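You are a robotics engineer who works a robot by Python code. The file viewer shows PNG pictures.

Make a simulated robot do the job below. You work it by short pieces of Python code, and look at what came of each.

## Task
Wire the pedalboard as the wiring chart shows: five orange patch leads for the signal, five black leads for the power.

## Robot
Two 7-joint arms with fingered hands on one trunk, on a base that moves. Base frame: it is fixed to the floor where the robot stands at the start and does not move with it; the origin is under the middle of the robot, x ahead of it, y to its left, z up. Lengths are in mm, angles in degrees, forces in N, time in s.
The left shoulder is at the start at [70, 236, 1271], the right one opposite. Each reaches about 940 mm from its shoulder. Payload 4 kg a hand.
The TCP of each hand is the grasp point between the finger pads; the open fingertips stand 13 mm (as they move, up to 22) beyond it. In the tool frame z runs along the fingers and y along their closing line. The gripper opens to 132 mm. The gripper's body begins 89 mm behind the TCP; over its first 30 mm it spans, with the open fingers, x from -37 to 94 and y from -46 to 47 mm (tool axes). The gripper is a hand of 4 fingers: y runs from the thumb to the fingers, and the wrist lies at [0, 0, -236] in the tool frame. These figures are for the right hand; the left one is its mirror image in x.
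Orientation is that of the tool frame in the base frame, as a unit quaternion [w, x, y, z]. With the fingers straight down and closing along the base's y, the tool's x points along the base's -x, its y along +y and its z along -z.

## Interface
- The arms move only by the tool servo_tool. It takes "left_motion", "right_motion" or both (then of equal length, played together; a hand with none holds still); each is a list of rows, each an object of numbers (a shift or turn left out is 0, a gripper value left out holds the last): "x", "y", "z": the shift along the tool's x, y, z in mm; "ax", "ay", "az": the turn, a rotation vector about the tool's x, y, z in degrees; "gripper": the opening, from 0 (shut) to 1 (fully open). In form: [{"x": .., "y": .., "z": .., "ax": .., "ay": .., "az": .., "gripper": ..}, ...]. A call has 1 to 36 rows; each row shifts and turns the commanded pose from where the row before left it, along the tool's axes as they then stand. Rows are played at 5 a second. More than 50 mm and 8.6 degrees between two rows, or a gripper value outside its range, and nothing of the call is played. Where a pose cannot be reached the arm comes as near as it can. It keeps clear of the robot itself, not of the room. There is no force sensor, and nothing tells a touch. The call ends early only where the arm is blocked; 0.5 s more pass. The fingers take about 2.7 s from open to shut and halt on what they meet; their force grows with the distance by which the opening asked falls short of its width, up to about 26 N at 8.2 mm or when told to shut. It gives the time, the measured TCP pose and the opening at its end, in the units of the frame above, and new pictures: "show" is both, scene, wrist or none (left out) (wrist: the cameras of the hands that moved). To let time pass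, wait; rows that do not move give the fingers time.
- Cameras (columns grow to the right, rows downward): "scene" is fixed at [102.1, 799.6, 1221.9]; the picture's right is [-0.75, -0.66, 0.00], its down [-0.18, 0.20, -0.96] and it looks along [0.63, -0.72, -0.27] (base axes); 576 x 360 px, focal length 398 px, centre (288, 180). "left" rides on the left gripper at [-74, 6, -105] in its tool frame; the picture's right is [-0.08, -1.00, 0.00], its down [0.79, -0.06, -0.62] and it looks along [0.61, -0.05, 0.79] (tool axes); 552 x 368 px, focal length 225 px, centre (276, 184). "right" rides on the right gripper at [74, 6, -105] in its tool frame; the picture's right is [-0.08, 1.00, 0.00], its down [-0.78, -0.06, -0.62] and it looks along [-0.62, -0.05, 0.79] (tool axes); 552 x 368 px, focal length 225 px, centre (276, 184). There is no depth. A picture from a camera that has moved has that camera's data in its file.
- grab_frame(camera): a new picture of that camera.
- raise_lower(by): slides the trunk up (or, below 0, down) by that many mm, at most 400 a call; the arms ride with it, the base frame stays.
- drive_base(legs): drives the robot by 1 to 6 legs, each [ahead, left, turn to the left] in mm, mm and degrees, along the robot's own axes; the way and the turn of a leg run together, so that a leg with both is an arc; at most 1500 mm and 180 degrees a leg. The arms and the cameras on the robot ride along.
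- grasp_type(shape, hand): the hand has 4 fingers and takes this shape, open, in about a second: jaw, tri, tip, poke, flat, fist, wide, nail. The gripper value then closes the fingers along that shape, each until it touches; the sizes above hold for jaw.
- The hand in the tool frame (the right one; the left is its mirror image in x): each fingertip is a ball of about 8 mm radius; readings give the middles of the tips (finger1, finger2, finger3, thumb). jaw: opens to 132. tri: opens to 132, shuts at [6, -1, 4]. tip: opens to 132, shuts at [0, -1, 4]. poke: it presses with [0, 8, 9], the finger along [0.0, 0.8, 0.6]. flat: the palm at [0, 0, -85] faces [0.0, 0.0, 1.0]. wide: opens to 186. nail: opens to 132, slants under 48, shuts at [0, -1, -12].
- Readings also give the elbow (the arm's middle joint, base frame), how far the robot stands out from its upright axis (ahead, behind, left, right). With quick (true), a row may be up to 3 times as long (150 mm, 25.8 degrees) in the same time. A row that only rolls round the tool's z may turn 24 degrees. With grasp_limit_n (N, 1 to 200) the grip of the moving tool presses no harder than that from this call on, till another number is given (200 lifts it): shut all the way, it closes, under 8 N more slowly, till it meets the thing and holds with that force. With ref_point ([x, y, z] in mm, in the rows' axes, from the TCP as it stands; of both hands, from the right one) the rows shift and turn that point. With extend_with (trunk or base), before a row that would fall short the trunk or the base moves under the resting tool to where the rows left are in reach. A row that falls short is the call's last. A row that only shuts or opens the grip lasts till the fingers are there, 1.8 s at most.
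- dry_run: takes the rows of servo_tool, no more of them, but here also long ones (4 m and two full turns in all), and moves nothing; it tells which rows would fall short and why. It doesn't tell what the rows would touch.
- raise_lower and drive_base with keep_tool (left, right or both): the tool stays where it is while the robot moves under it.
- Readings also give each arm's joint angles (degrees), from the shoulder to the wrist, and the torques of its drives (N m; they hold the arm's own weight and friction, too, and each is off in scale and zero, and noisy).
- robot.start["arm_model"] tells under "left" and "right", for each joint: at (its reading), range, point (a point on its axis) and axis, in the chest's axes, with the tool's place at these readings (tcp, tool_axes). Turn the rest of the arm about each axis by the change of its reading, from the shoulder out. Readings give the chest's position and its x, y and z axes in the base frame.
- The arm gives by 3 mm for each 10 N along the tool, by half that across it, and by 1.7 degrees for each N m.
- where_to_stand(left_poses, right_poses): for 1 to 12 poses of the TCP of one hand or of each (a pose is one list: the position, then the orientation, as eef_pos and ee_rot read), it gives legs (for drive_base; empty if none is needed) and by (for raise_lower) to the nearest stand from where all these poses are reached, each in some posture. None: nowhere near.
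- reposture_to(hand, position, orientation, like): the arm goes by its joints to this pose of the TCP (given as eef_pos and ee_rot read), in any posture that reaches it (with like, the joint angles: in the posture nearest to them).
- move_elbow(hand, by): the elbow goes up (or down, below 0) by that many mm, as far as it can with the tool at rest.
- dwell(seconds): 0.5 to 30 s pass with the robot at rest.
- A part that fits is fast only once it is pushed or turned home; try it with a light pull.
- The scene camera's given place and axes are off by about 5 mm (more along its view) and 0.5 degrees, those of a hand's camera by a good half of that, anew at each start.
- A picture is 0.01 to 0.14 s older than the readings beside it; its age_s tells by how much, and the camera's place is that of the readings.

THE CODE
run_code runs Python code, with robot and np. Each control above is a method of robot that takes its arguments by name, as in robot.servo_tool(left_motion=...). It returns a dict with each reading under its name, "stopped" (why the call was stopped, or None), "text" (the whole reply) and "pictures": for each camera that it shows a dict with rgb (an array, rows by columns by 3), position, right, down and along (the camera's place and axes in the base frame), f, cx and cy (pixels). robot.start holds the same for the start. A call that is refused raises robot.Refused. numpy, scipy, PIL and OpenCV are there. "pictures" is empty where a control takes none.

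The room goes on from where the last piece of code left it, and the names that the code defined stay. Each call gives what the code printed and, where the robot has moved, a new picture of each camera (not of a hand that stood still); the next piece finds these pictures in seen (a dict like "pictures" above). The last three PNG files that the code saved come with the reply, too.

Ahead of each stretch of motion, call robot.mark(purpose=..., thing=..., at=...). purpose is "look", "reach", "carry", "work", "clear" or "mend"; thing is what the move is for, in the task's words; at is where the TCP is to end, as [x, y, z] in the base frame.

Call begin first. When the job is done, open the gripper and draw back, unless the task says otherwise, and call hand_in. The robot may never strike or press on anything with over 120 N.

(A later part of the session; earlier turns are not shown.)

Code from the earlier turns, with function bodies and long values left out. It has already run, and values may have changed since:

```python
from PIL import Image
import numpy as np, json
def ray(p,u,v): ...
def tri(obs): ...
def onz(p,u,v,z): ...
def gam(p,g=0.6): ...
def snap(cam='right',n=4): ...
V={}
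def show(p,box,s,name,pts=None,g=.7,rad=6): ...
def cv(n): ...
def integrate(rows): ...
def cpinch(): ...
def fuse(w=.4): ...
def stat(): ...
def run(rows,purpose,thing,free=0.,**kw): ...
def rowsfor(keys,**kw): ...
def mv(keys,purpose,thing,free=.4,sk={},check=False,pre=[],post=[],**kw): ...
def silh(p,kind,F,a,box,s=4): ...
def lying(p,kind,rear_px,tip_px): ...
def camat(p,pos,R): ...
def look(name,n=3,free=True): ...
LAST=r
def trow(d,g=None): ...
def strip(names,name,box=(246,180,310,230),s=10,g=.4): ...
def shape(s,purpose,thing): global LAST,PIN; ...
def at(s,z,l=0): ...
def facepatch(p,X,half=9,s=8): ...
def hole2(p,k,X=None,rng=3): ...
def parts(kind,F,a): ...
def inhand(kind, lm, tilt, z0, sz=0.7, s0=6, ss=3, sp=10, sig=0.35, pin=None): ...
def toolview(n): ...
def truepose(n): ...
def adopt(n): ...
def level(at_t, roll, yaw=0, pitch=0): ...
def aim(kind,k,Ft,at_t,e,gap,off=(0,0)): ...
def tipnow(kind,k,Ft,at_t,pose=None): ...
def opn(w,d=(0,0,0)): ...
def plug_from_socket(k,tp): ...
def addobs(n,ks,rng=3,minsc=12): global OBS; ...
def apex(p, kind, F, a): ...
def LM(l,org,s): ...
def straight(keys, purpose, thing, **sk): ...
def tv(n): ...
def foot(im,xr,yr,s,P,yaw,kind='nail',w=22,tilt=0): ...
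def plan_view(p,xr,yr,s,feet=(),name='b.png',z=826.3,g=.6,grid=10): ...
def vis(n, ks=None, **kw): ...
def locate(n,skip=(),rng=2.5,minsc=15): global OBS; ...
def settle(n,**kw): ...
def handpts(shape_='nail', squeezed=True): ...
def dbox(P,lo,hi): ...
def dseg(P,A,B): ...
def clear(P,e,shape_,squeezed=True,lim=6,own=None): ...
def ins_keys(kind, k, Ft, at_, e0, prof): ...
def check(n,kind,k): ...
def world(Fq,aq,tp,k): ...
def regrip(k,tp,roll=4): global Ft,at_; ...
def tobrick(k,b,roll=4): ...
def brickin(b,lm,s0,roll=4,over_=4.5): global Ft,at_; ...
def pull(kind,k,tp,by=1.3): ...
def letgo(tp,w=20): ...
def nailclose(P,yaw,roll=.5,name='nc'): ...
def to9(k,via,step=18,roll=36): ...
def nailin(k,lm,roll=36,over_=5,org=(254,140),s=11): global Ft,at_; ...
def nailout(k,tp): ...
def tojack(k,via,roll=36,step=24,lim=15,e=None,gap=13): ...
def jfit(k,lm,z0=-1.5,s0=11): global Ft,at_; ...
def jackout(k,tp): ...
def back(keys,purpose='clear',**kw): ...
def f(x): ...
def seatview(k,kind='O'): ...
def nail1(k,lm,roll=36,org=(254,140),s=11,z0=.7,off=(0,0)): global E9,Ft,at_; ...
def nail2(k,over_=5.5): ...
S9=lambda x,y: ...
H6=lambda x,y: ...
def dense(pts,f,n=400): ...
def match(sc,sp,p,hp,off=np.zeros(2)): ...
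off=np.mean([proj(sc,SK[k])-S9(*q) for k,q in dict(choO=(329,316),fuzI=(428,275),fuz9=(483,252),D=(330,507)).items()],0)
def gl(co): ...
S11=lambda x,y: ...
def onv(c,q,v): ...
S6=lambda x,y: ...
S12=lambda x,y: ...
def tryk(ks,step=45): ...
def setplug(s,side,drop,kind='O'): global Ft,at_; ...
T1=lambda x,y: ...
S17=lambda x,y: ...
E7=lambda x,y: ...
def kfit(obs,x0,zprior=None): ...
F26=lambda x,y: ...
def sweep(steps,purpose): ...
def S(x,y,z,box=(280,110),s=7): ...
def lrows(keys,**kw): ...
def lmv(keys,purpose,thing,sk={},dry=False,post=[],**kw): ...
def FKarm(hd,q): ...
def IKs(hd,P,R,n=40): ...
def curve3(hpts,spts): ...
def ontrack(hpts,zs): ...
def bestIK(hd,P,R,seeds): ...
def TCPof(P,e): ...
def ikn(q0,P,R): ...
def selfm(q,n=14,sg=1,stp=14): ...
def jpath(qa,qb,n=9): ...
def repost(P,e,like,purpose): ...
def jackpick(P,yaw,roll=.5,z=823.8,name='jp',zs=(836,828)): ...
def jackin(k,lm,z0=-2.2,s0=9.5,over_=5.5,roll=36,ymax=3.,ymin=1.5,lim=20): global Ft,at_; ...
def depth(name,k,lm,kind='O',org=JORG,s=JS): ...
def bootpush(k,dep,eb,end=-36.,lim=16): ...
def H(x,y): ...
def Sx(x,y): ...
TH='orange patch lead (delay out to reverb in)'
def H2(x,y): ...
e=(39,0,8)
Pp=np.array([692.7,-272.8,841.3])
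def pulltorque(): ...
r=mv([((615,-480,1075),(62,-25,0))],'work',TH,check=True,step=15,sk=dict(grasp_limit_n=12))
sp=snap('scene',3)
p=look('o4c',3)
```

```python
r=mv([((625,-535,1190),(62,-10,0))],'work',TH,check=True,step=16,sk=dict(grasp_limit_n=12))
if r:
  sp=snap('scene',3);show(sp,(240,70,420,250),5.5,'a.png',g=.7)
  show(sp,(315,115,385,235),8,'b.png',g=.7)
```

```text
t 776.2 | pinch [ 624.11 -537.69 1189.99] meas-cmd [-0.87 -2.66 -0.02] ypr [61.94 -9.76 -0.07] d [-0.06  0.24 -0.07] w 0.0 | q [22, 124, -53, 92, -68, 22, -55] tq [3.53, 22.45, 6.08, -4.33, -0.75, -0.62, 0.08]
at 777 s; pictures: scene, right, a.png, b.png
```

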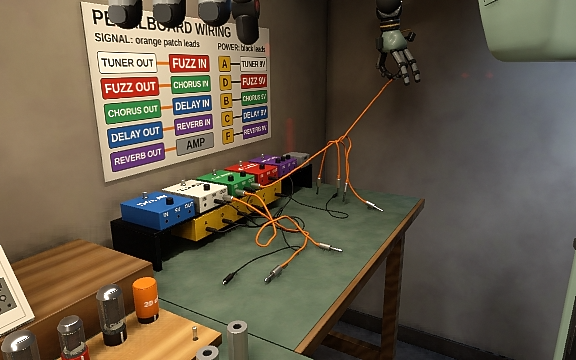

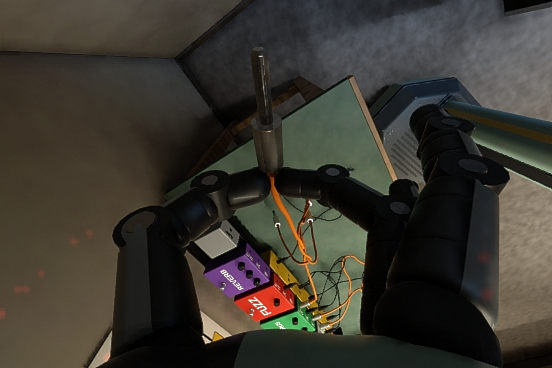

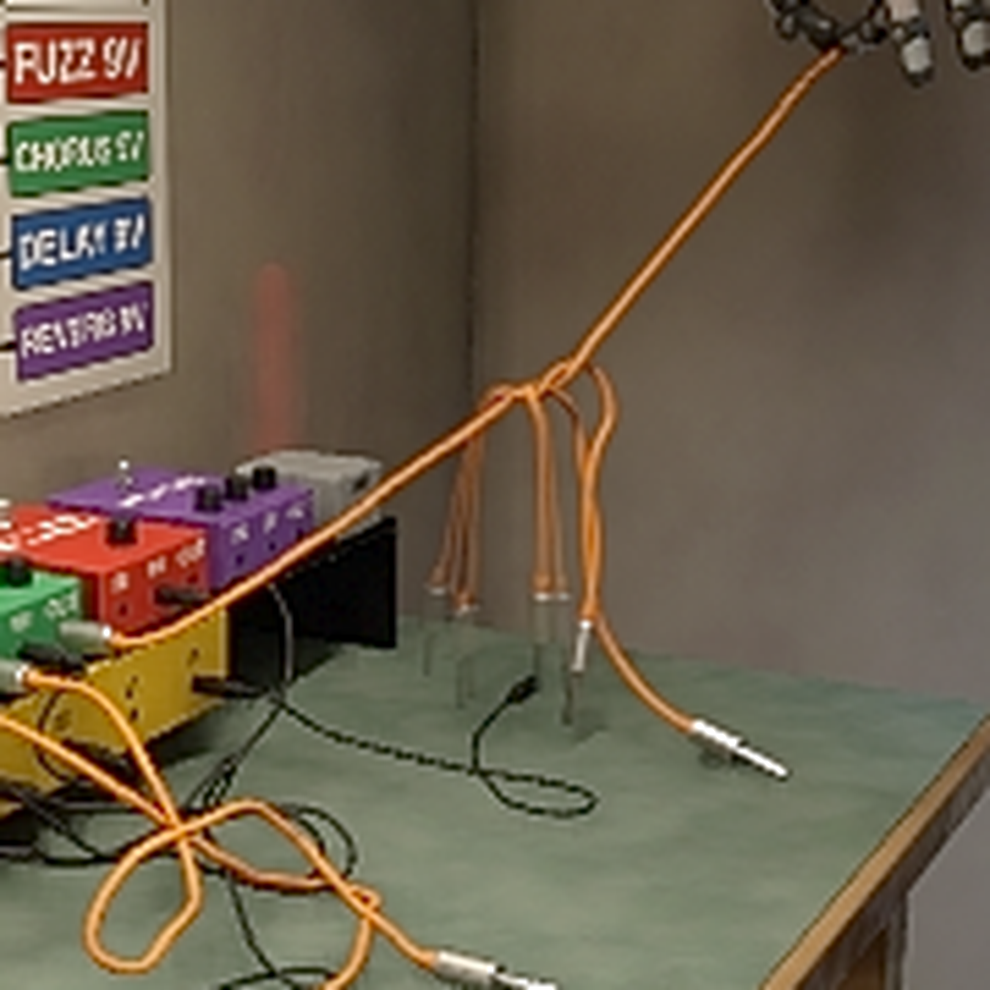

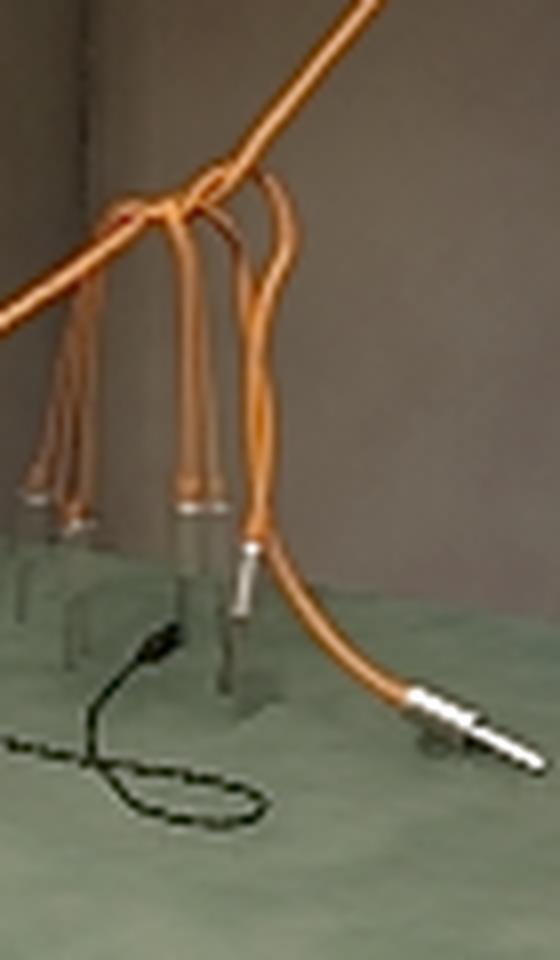

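```python
p=look('o4c',3);h=tv('o4c');Image.fromarray(gam(p,.55)['rgb']).resize((1104,736),Image.LANCZOS).save('b.png')
for q in [(552-177,368-58),(552-245,368-2),(552-215,368-118)]:print(onz(h,*q,0).round(0))
tryk([((540,-600,1100),(62,-10,0)),((470,-650,1040),(60,-10,0)),((440,-690,1030),(60,-10,0)),((400,-740,1030),(60,-10,0))],step=20)
```

```text
[1020. -880.    0.]
[ 596. -876.    0.]
[1049. -546.    0.]
20 every row is in reach
at 782 s; pictures: scene, b.png
```

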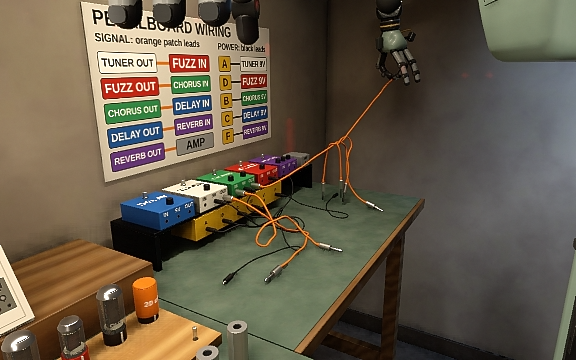

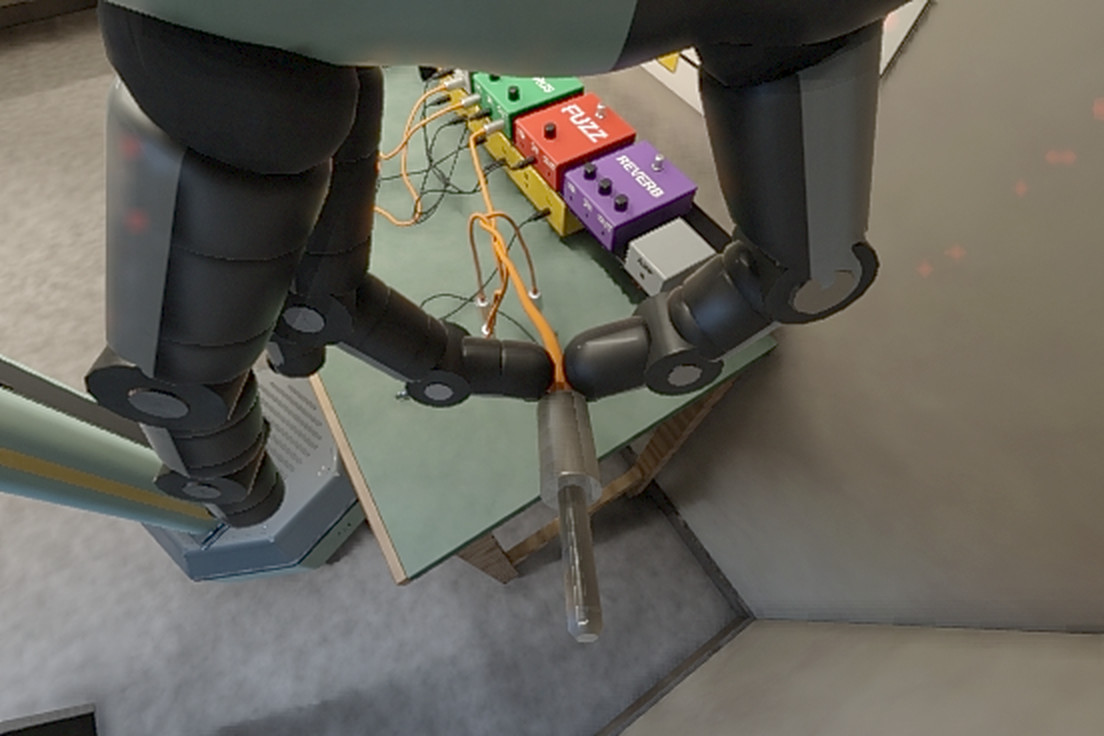

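```python
for z in (0,300,600,900):print(z,onz(h,95/2,705/2,z).round(0),onz(h,0,710/2,z).round(0))
print([n for n in V if n.startswith('o5') or n.startswith('heap') or n.startswith('o4')])
c=cv('o5h');show(c,(300,100,552,368),3.5,'a.png',g=.35)
show(cv('o4c'),(0,268,200,368),5,'b.png',g=.35)
```

```text
0 [-388. -191.    0.] [-571.  -85.    0.]
300 [-162. -281.  300.] [-302. -200.  300.]
600 [  65. -371.  600.] [ -33. -314.  600.]
900 [ 292. -462.  900.] [ 235. -429.  900.]
['heap1', 'heap2', 'heap3', 'heap4', 'heap5', 'heap6', 'heap7', 'o5h', 'o5i', 'o5j', 'o5k', 'o5p0', 'o5p1', 'o5x', 'heap8', 'o4h', 'o4a', 'o4b', 'o4c']
at 782 s; pictures: a.png, b.png
```

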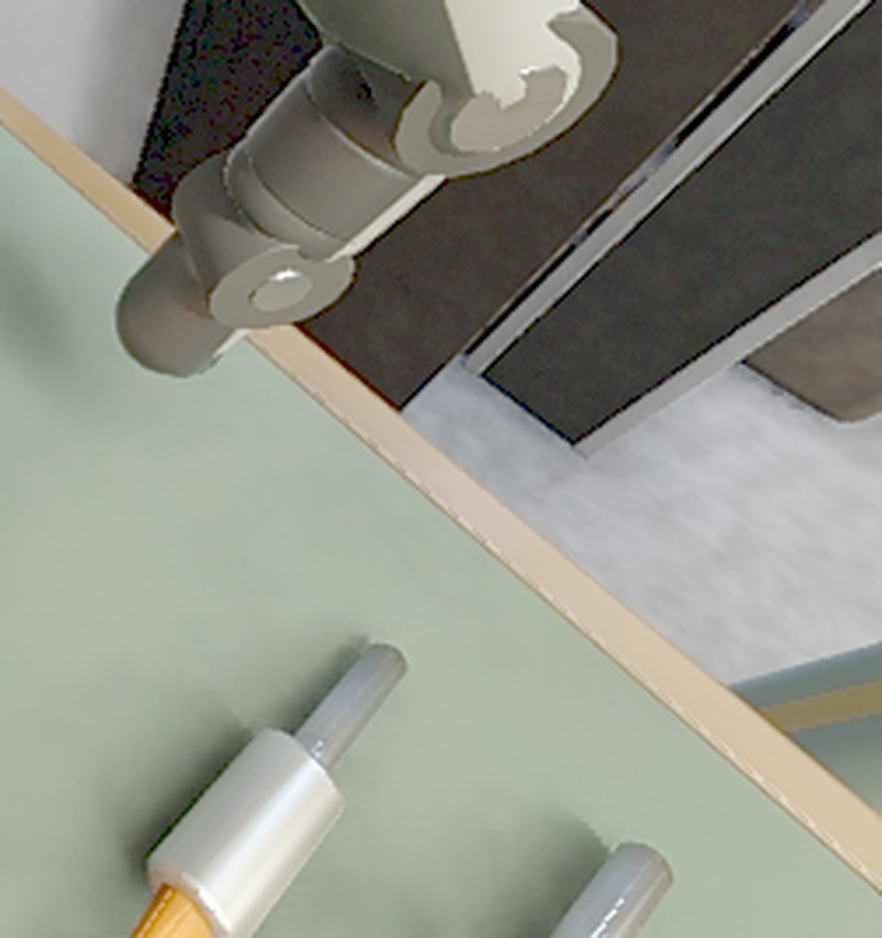

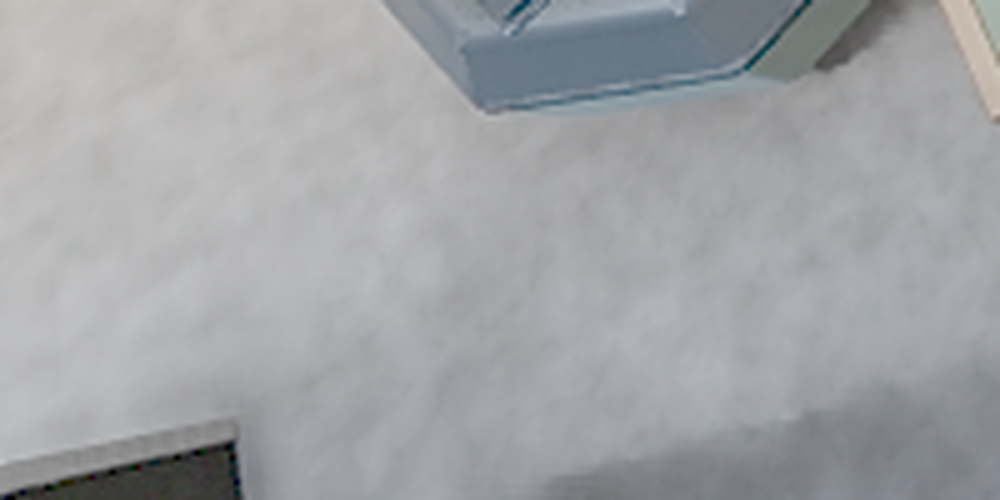

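```python
for q in [(400,410),(468,360),(585,455),(135,185),(190,0)]:
    print(q,[onz(c,300+q[0]/3.5,100+q[1]/3.5,z).round(0) for z in (0,800)],(lambda o,d:(o+d*(-878-o[1])/d[1]).round(0))(*ray(c,300+q[0]/3.5,100+q[1]/3.5)))
```

```text
(400, 410) [array([-257., -377.,    0.]), array([ 464., -316.,  800.])] [-6209.  -878. -6608.]
(468, 360) [array([-412., -371.,    0.]), array([ 437., -315.,  800.])] [-8058.  -878. -7202.]
(585, 455) [array([-401., -194.,    0.]), array([ 439., -284.,  800.])] [5946. -878. 6043.]
(135, 185) [array([-268., -914.,    0.]), array([ 462., -409.,  800.])] [-216. -878.   58.]
(190, 0) [array([ -782., -1271.,     0.]), array([ 373., -471.,  800.])] [-215. -878.  393.]
at 782 s; pictures: none, as the robot has not moved
```

```python
r=mv([((540,-600,1110),(60,-10,0)),((485,-650,1070),(58,-10,0))],'work',TH,check=True,step=17,sk=dict(grasp_limit_n=12))
if r:
  sp=snap('scene',2);show(sp,(240,100,470,250),4.6,'a.png',g=.7)
  show(sp,(315,145,415,235),10,'b.png',g=.7)
```

```text
t 786.0 | pinch [ 484.53 -651.41 1069.78] meas-cmd [-0.47 -1.41 -0.22] ypr [58.38 -9.99  0.08] d [0.38 0.01 0.08] w 0.0 | q [34, 122, -93, 85, -43, 21, -62] tq [-2.86, 21.09, 4.03, -5.36, -0.65, -0.58, 0.07]
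at 787 s; pictures: scene, right, a.png, b.png
```

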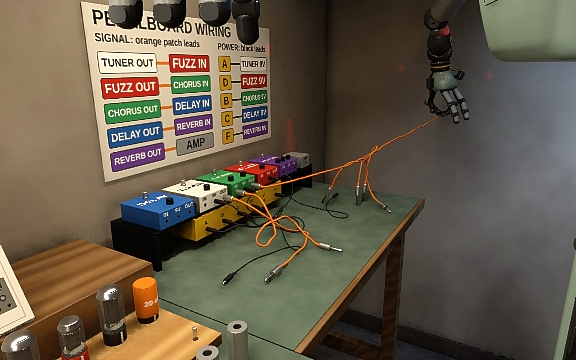

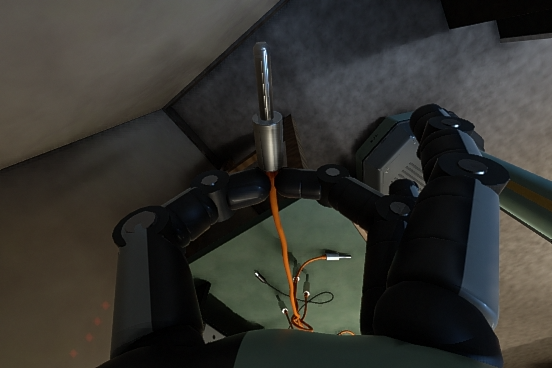

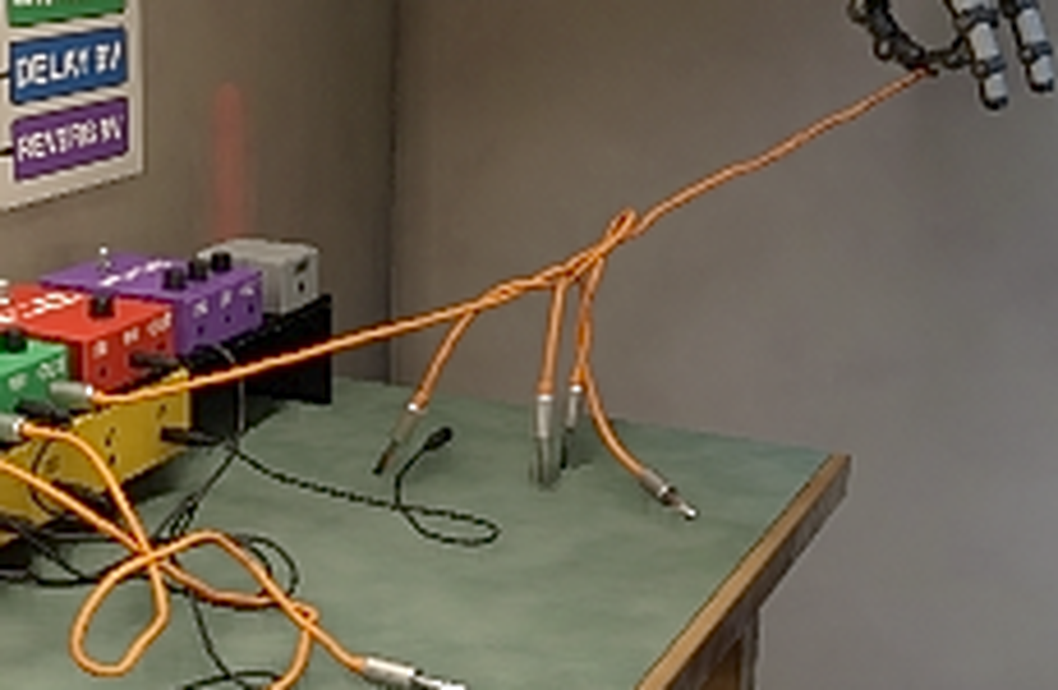

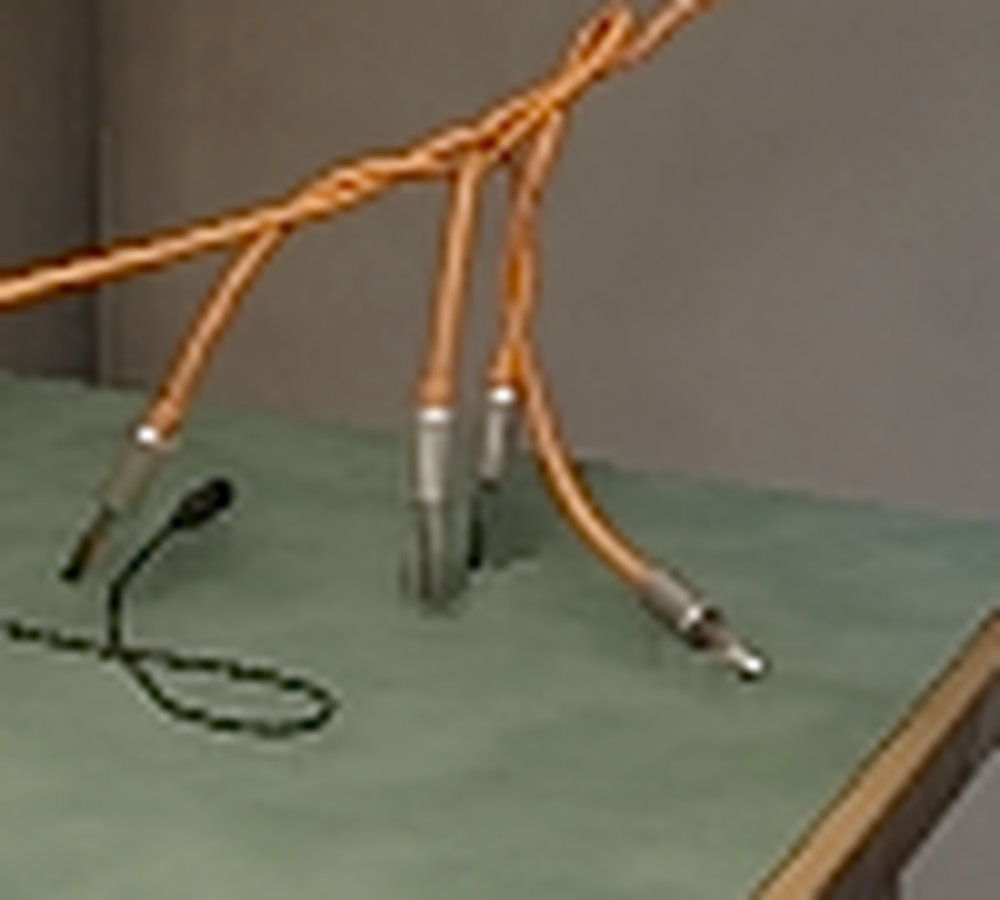

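```python
r=mv([((440,-665,950),(56,-12,0)),((395,-710,905),(55,-14,0))],'work',TH,check=True,step=18,sk=dict(grasp_limit_n=12))
if r:
  sp=snap('scene',2);show(sp,(240,120,510,270),4,'a.png',g=.7)
  show(sp,(320,165,440,245),9,'b.png',g=.7)
```

```text
t 791.1 | pinch [ 397.36 -709.5   904.59] meas-cmd [ 2.41  0.55 -0.43] ypr [ 54.77 -13.51  -0.16] d [-0.23  0.49 -0.16] w 0.0 | q [46, 98, -143, 64, -4, 22, -41] tq [-2.51, 18.39, -1.19, -4.11, -0.59, -0.22, 0.02]
at 792 s; pictures: scene, right, a.png, b.png
```

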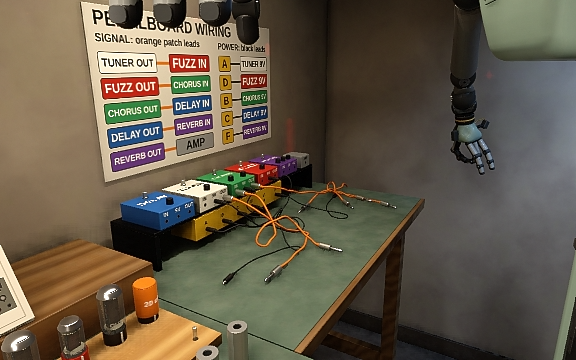

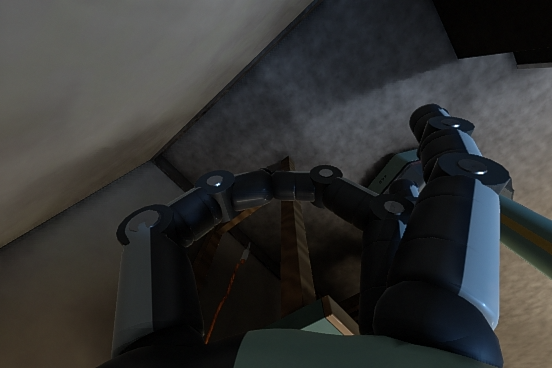

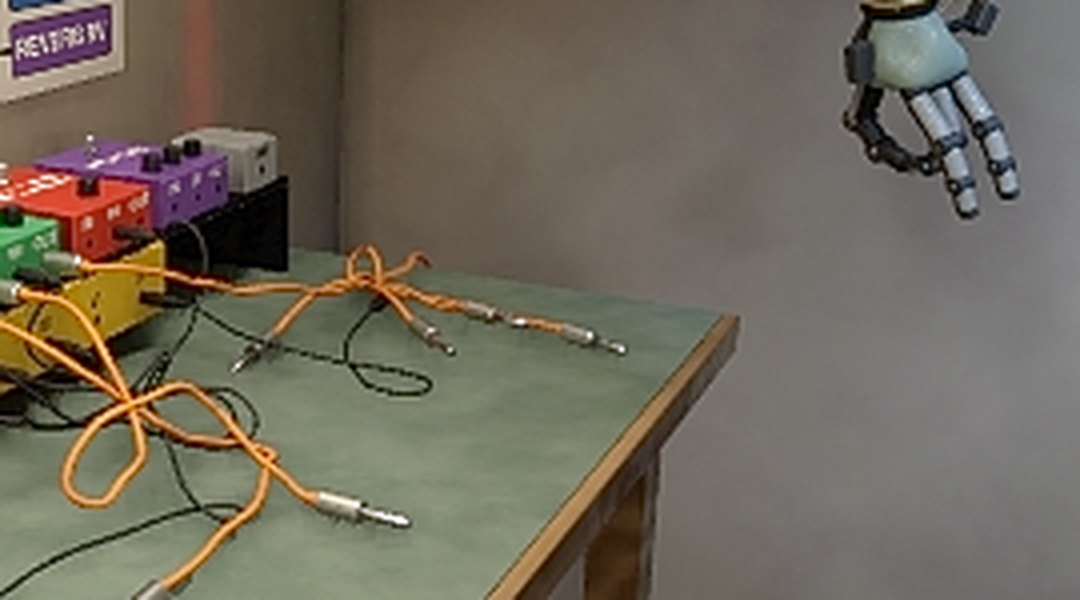

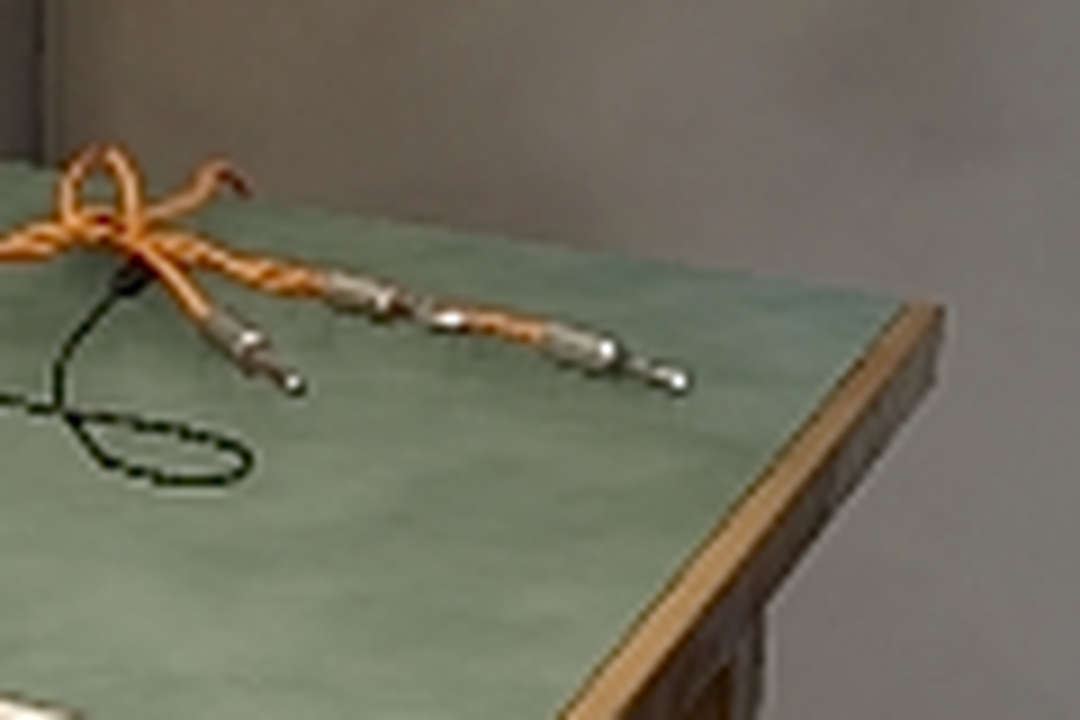

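```python
r=mv([((470,-600,985),(40,-12,0)),((690,-385,965),(5,-12,0))],'mend',TH,check=True,step=42,g=60/132,sk=dict(grasp_limit_n=200))
p=look('heap9',5);h=tv('heap9')
Image.fromarray(gam(p,.6)['rgb']).resize((1104,736),Image.LANCZOS).save('a.png')
plan_view(h,(600,860),(-520,-180),3.2,[],name='b.png',z=828,grid=20)
```

```text
t 798.4 | pinch [ 689.49 -387.68  964.94] meas-cmd [-0.47 -2.71 -0.07] ypr [  4.97 -11.74  -0.21] d [-0.03  0.26 -0.21] w 53.9 | q [46, 84, -70, 78, -78, 2, 10] tq [8.57, 15.49, 7.3, 0.01, -0.42, 0.13, -0.03]
at 799 s; pictures: scene, right, a.png, b.png
```

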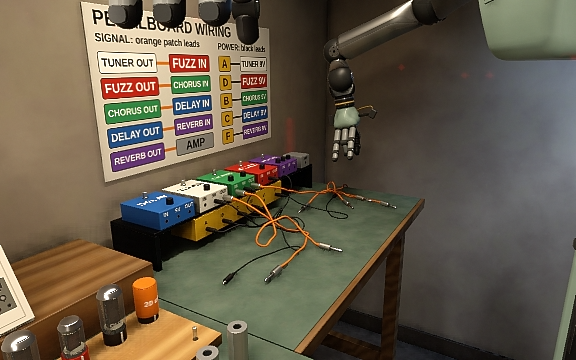

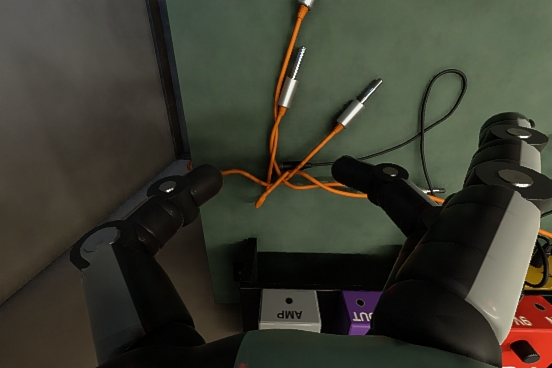

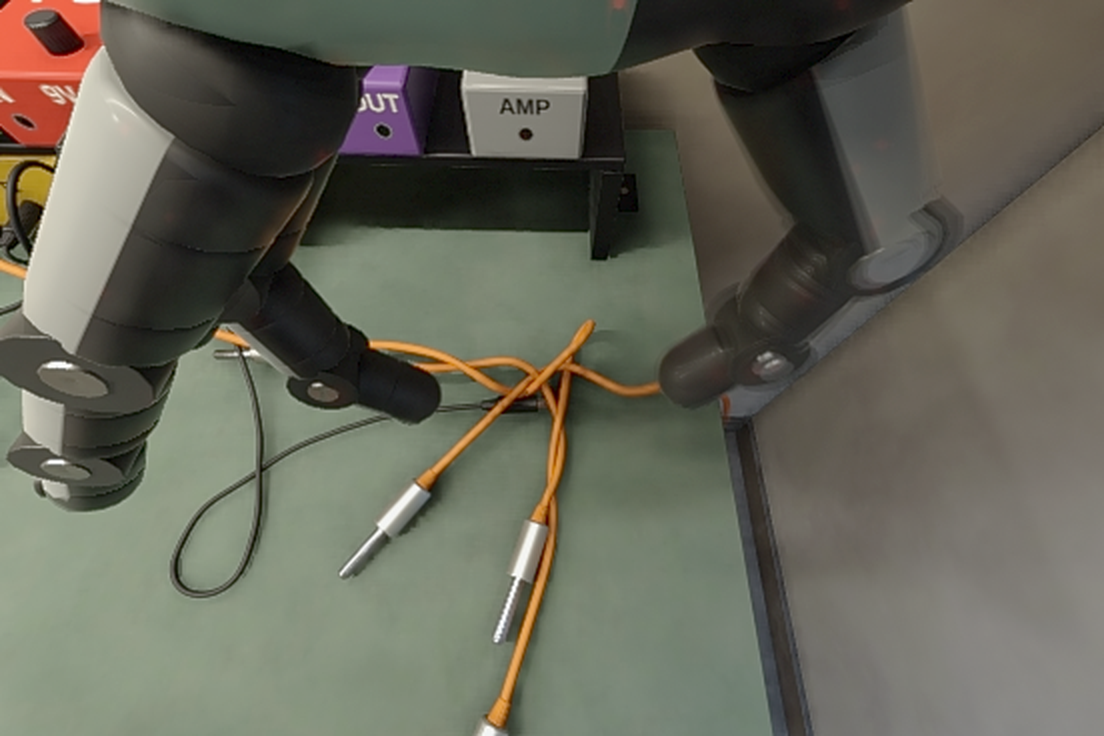

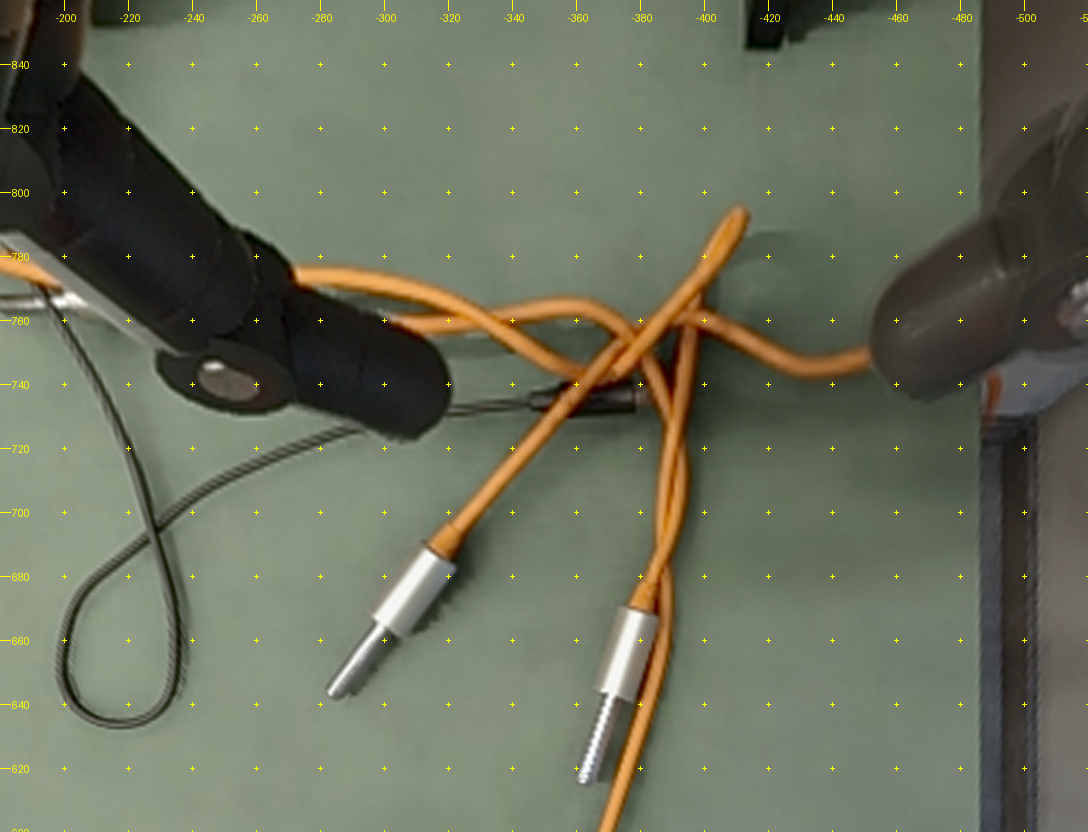

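```python
p=look('heap9',8);h=tv('heap9')
show(p,(170,150,340,275),6.5,'a.png',g=.8)
sp=snap('scene',8);show(sp,(270,170,400,222),9,'b.png',g=.7)
```

```text
at 805 s; pictures: a.png, b.png
```

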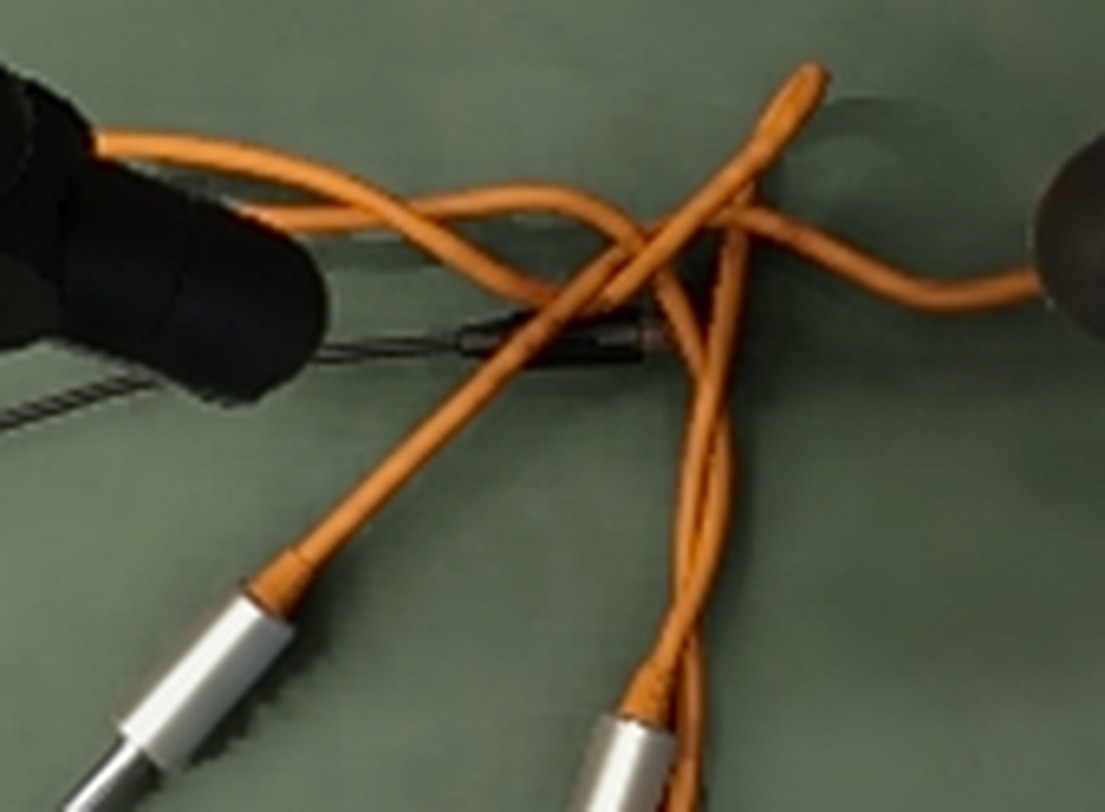

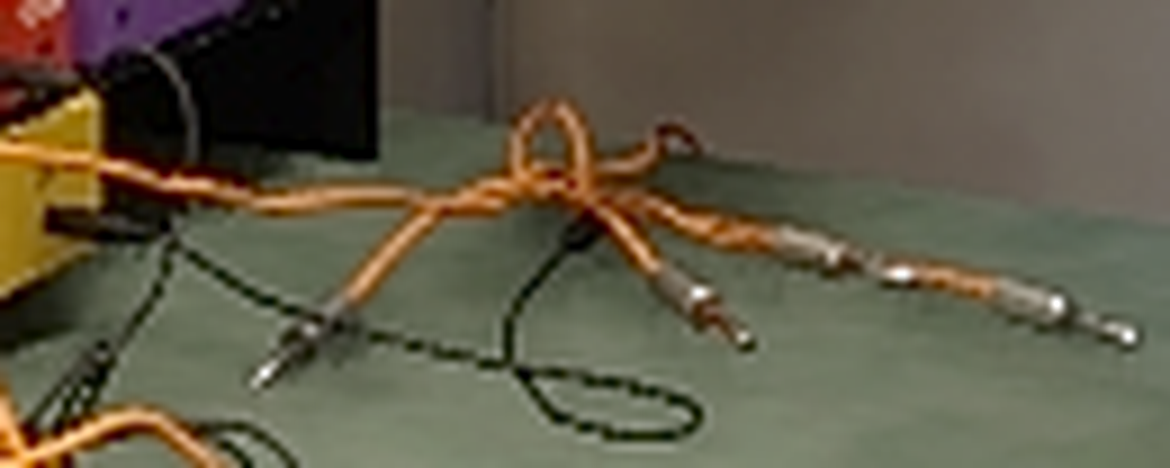

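```python
def H(x,y):return (h,170+x/6.5,150+y/6.5)
def Sx(x,y):return (sp,270+x/9-off[0],170+y/9-off[1])
print('J1 rear',tri([H(268,605),Sx(665,280)]),'tip',tri([(h,345/2,573/2),Sx(745,342)]),'front',tri([H(145,745),Sx(708,305)]))
curve3([(268,605),(400,465),(500,370),(560,305),(640,240)],[(650,265),(630,240),(605,213)])
print('J2 rear',tri([H(645,722),Sx(780,240)]),'J3 rear',tri([(h,492/2,725/2),Sx(1002,290)]),'loop',tri([H(815,72),Sx(550,105)]))
hv=[(-190,0)]
plan_view(h,(560,800),(-440,-190),4,[((686,-315),138,'nail',25),((686,-315),-42,'nail',25)],name='b.png',z=830,grid=20)
```

```text
J1 rear (array([ 686.64, -318.84,  834.18]), [0.8, 0.8]) tip (array([ 644.63, -285.51,  829.73]), [0.8, 0.8]) front (array([ 664.76, -302.76,  833.87]), [0.6, 0.6])
   [ 697.3 -328.8  835.2] [0.1, 0.1]
   [ 709.3 -339.9  839.1] [0.1, 0.1]
   [ 725.8 -355.9  841.9] [0.1, 0.1]
J2 rear (array([ 669.15, -380.5 ,  834.23]), [0.5, 0.5]) J3 rear (array([ 585.07, -363.1 ,  835.17]), [0.6, 0.6]) loop (array([ 771.24, -407.47,  862.69]), [0.3, 0.3])
at 805 s; pictures: b.png
```

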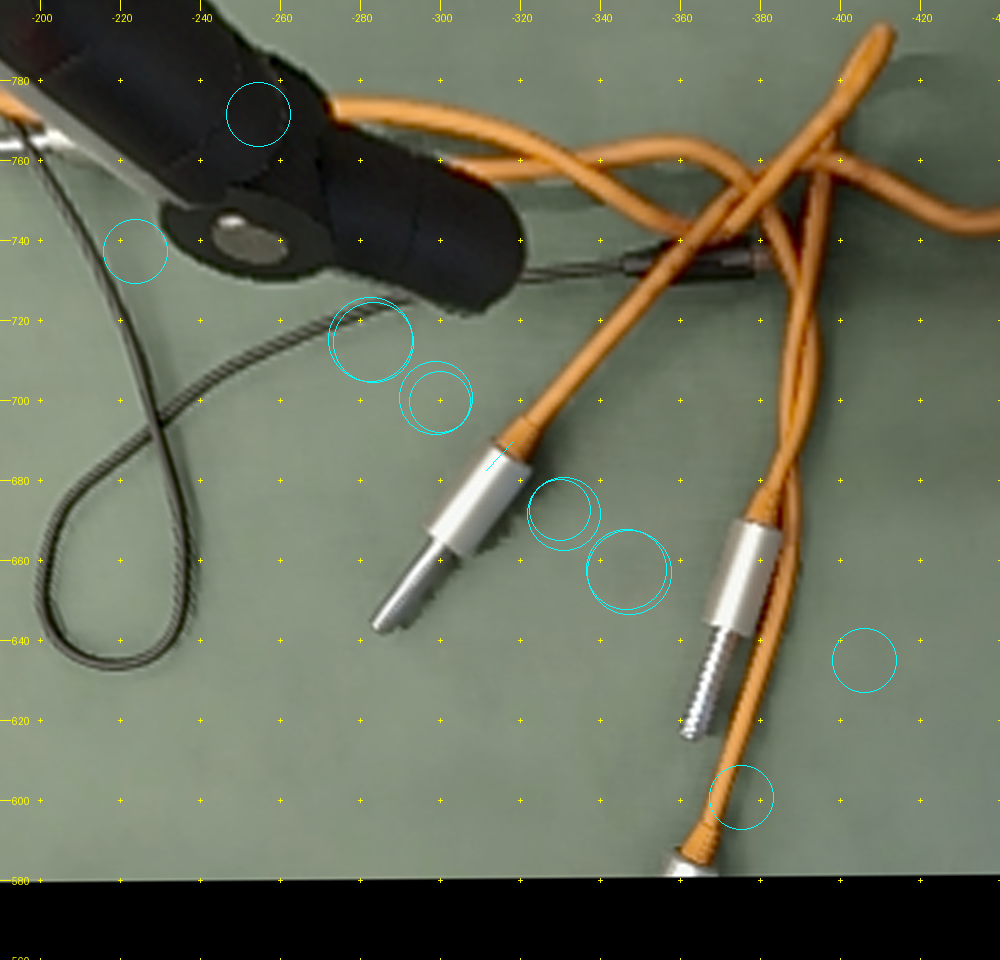

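```python
r=mv([((680,-335,935),(80,-5,0)),((680,-312,885),(152,0,2)),((680,-312,853),(156,0,2))],'mend',TH,check=True,step=42,g=26/132)
p=look('j1h',4)
plan_view(tv('j1h'),(580,760),(-430,-240),5,[((680,-312),156,'nail',25)],name='b.png',z=828,grid=10)
```

```text
t 810.0 | pinch [ 680.1  -310.2   850.46] meas-cmd [ 0.09  1.77 -2.54] ypr [155.79  -0.02   2.19] d [-0.21 -0.02  0.19] w 26.0 | q [41, 79, -83, 89, -50, -9, -128] tq [9.28, 13.89, 6.86, 0.24, -0.26, -0.09, 0.03]
at 810 s; pictures: scene, right, b.png
```

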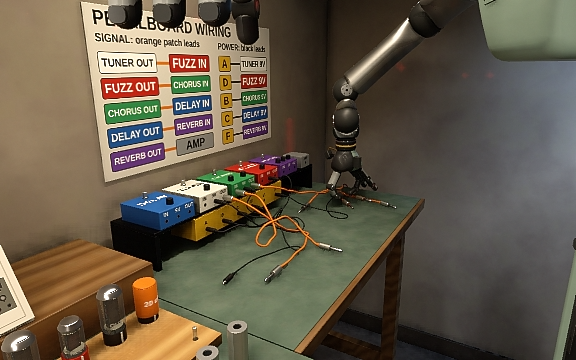

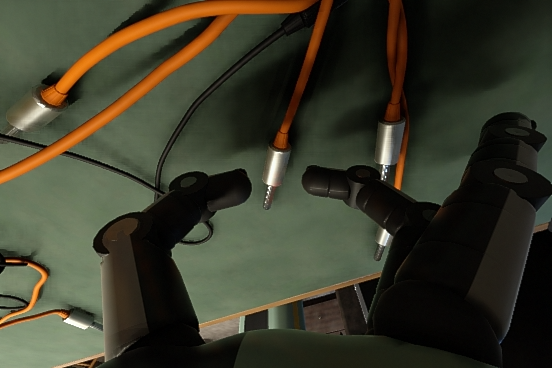

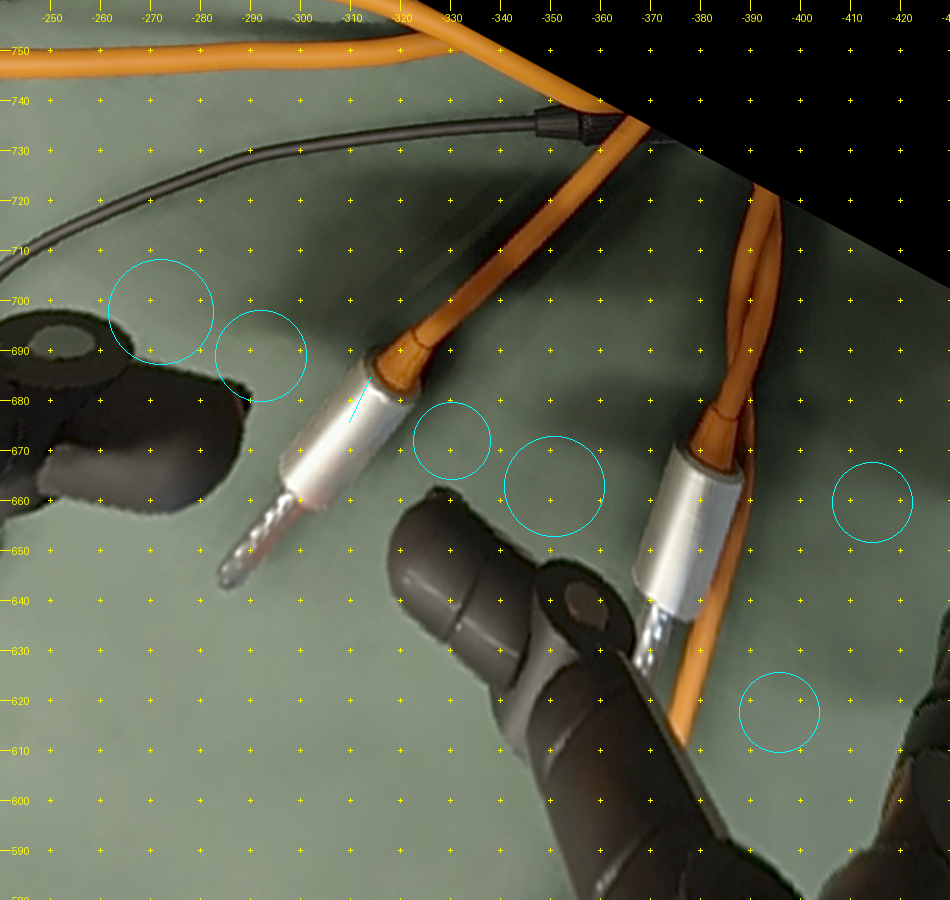

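```python
ok=jackpick((679.0,-312.8),155,1.0,name='j1p');print(ok)
```

```text
t 811.0 | pinch [ 679.94 -312.89  823.88] meas-cmd [ 0.97 -0.09  0.08] ypr [155.33  -0.11   0.91] d [ 0.33 -0.11 -0.09] w 26.0 | q [39, 77, -84, 85, -46, -7, -130] tq [7.89, 14.29, 5.25, 0.33, -0.34, 0.1, -0.02]
t 811.9 | pinch [ 680.89 -310.63  824.38] meas-cmd [1.91 2.17 0.58] ypr [155.33  -0.11   0.91] d [ 0.33 -0.11 -0.09] w 12.1 | q [39, 77, -84, 85, -46, -7, -130] tq [7.13, 15.1, 5.06, 0.06, -0.37, -0.12, 0.04]
t 813.2 | pinch [ 678.86 -314.28  852.68] meas-cmd [-0.13 -1.51 -1.12] ypr [155.22  -0.14   1.14] d [ 0.22 -0.14  0.14] w 10.0 | q [40, 81, -83, 90, -49, -8, -128] tq [9.08, 14.8, 6.85, 0.38, -0.14, 0.11, 0.0]
[[23.3, 89.2, -0.4], [0.3, 11.1, -11.6], [-22.9, 90.8, -2.0], [-0.3, -17.3, -12.9]]
True
at 813 s; pictures: scene, right, a.png
```

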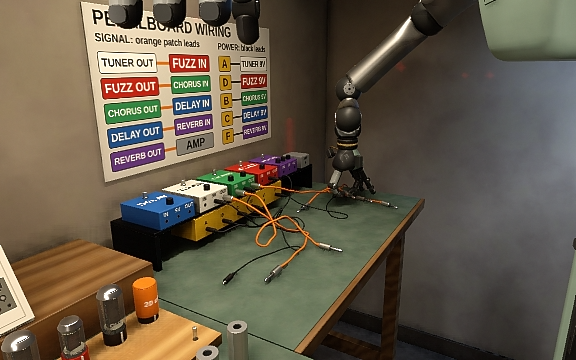

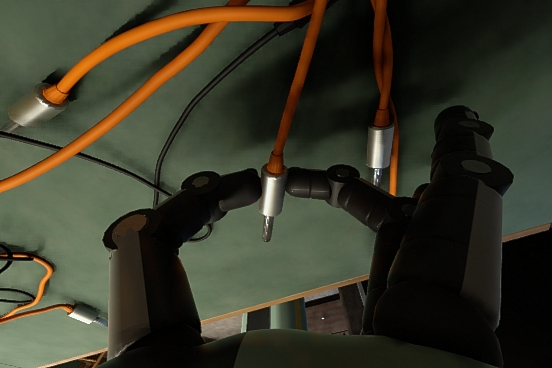

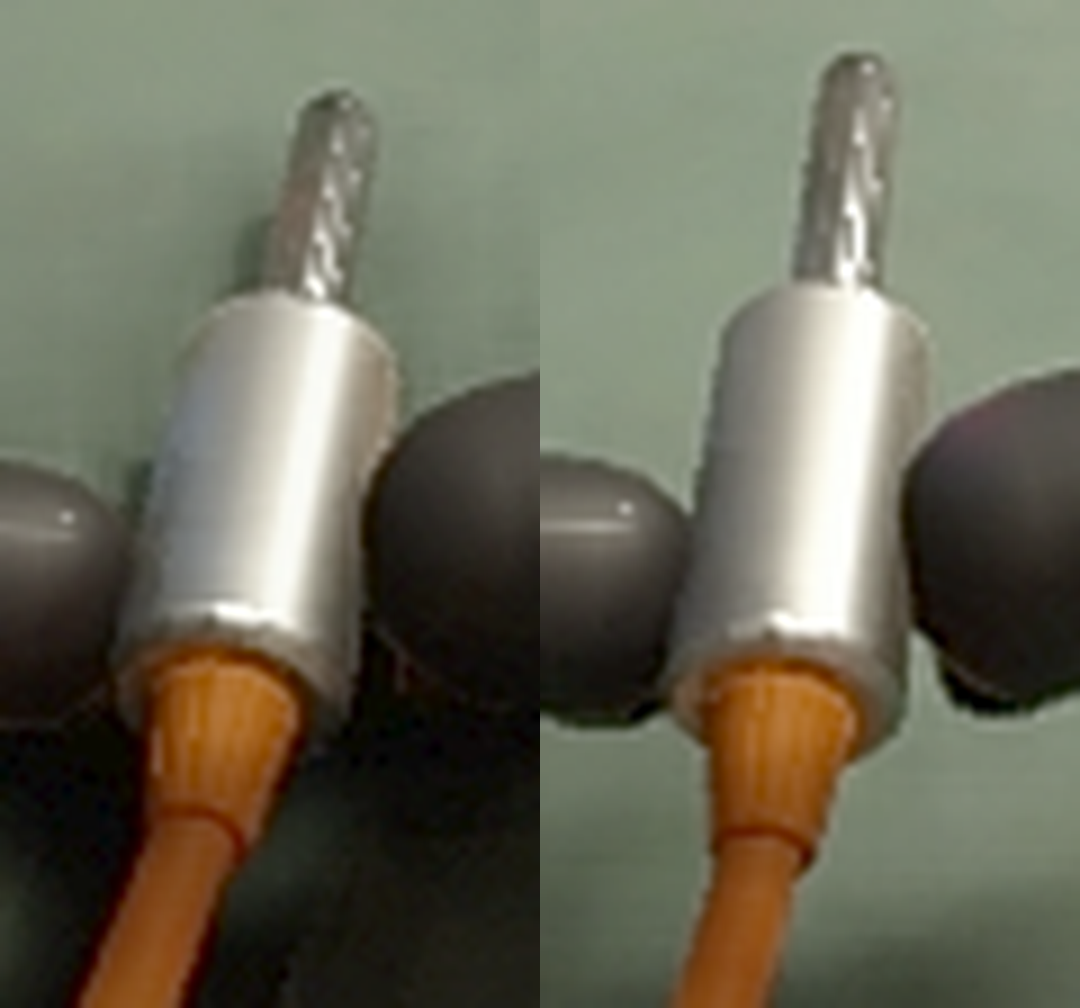

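```python
for t in (20,10,0):
    ks=[((672,-298,940),(135,t*.7,0)),((665,-285,1070),(120,t,0))]
    rows,_,_=rowsfor(ks,step=20);tx=robot.dry_run(right_motion=rows)['text']
    if 'every row is in reach' in tx:break
print(t)
r=mv(ks,'mend',TH,check=True,step=20,sk=dict(grasp_limit_n=9))
if r:
  sp=snap('scene',2);show(sp,(260,90,420,250),6.5,'a.png',g=.7)
```

```text
20
t 817.6 | pinch [ 665.04 -285.61 1070.82] meas-cmd [ 0.03 -0.6   0.83] ypr [120.04  20.11   0.04] d [0.04 0.11 0.04] w 8.1 | q [52, 96, -66, 100, -78, 22, -95] tq [6.73, 12.66, 9.44, -0.43, -0.24, 0.45, 0.01]
at 818 s; pictures: scene, right, a.png
```

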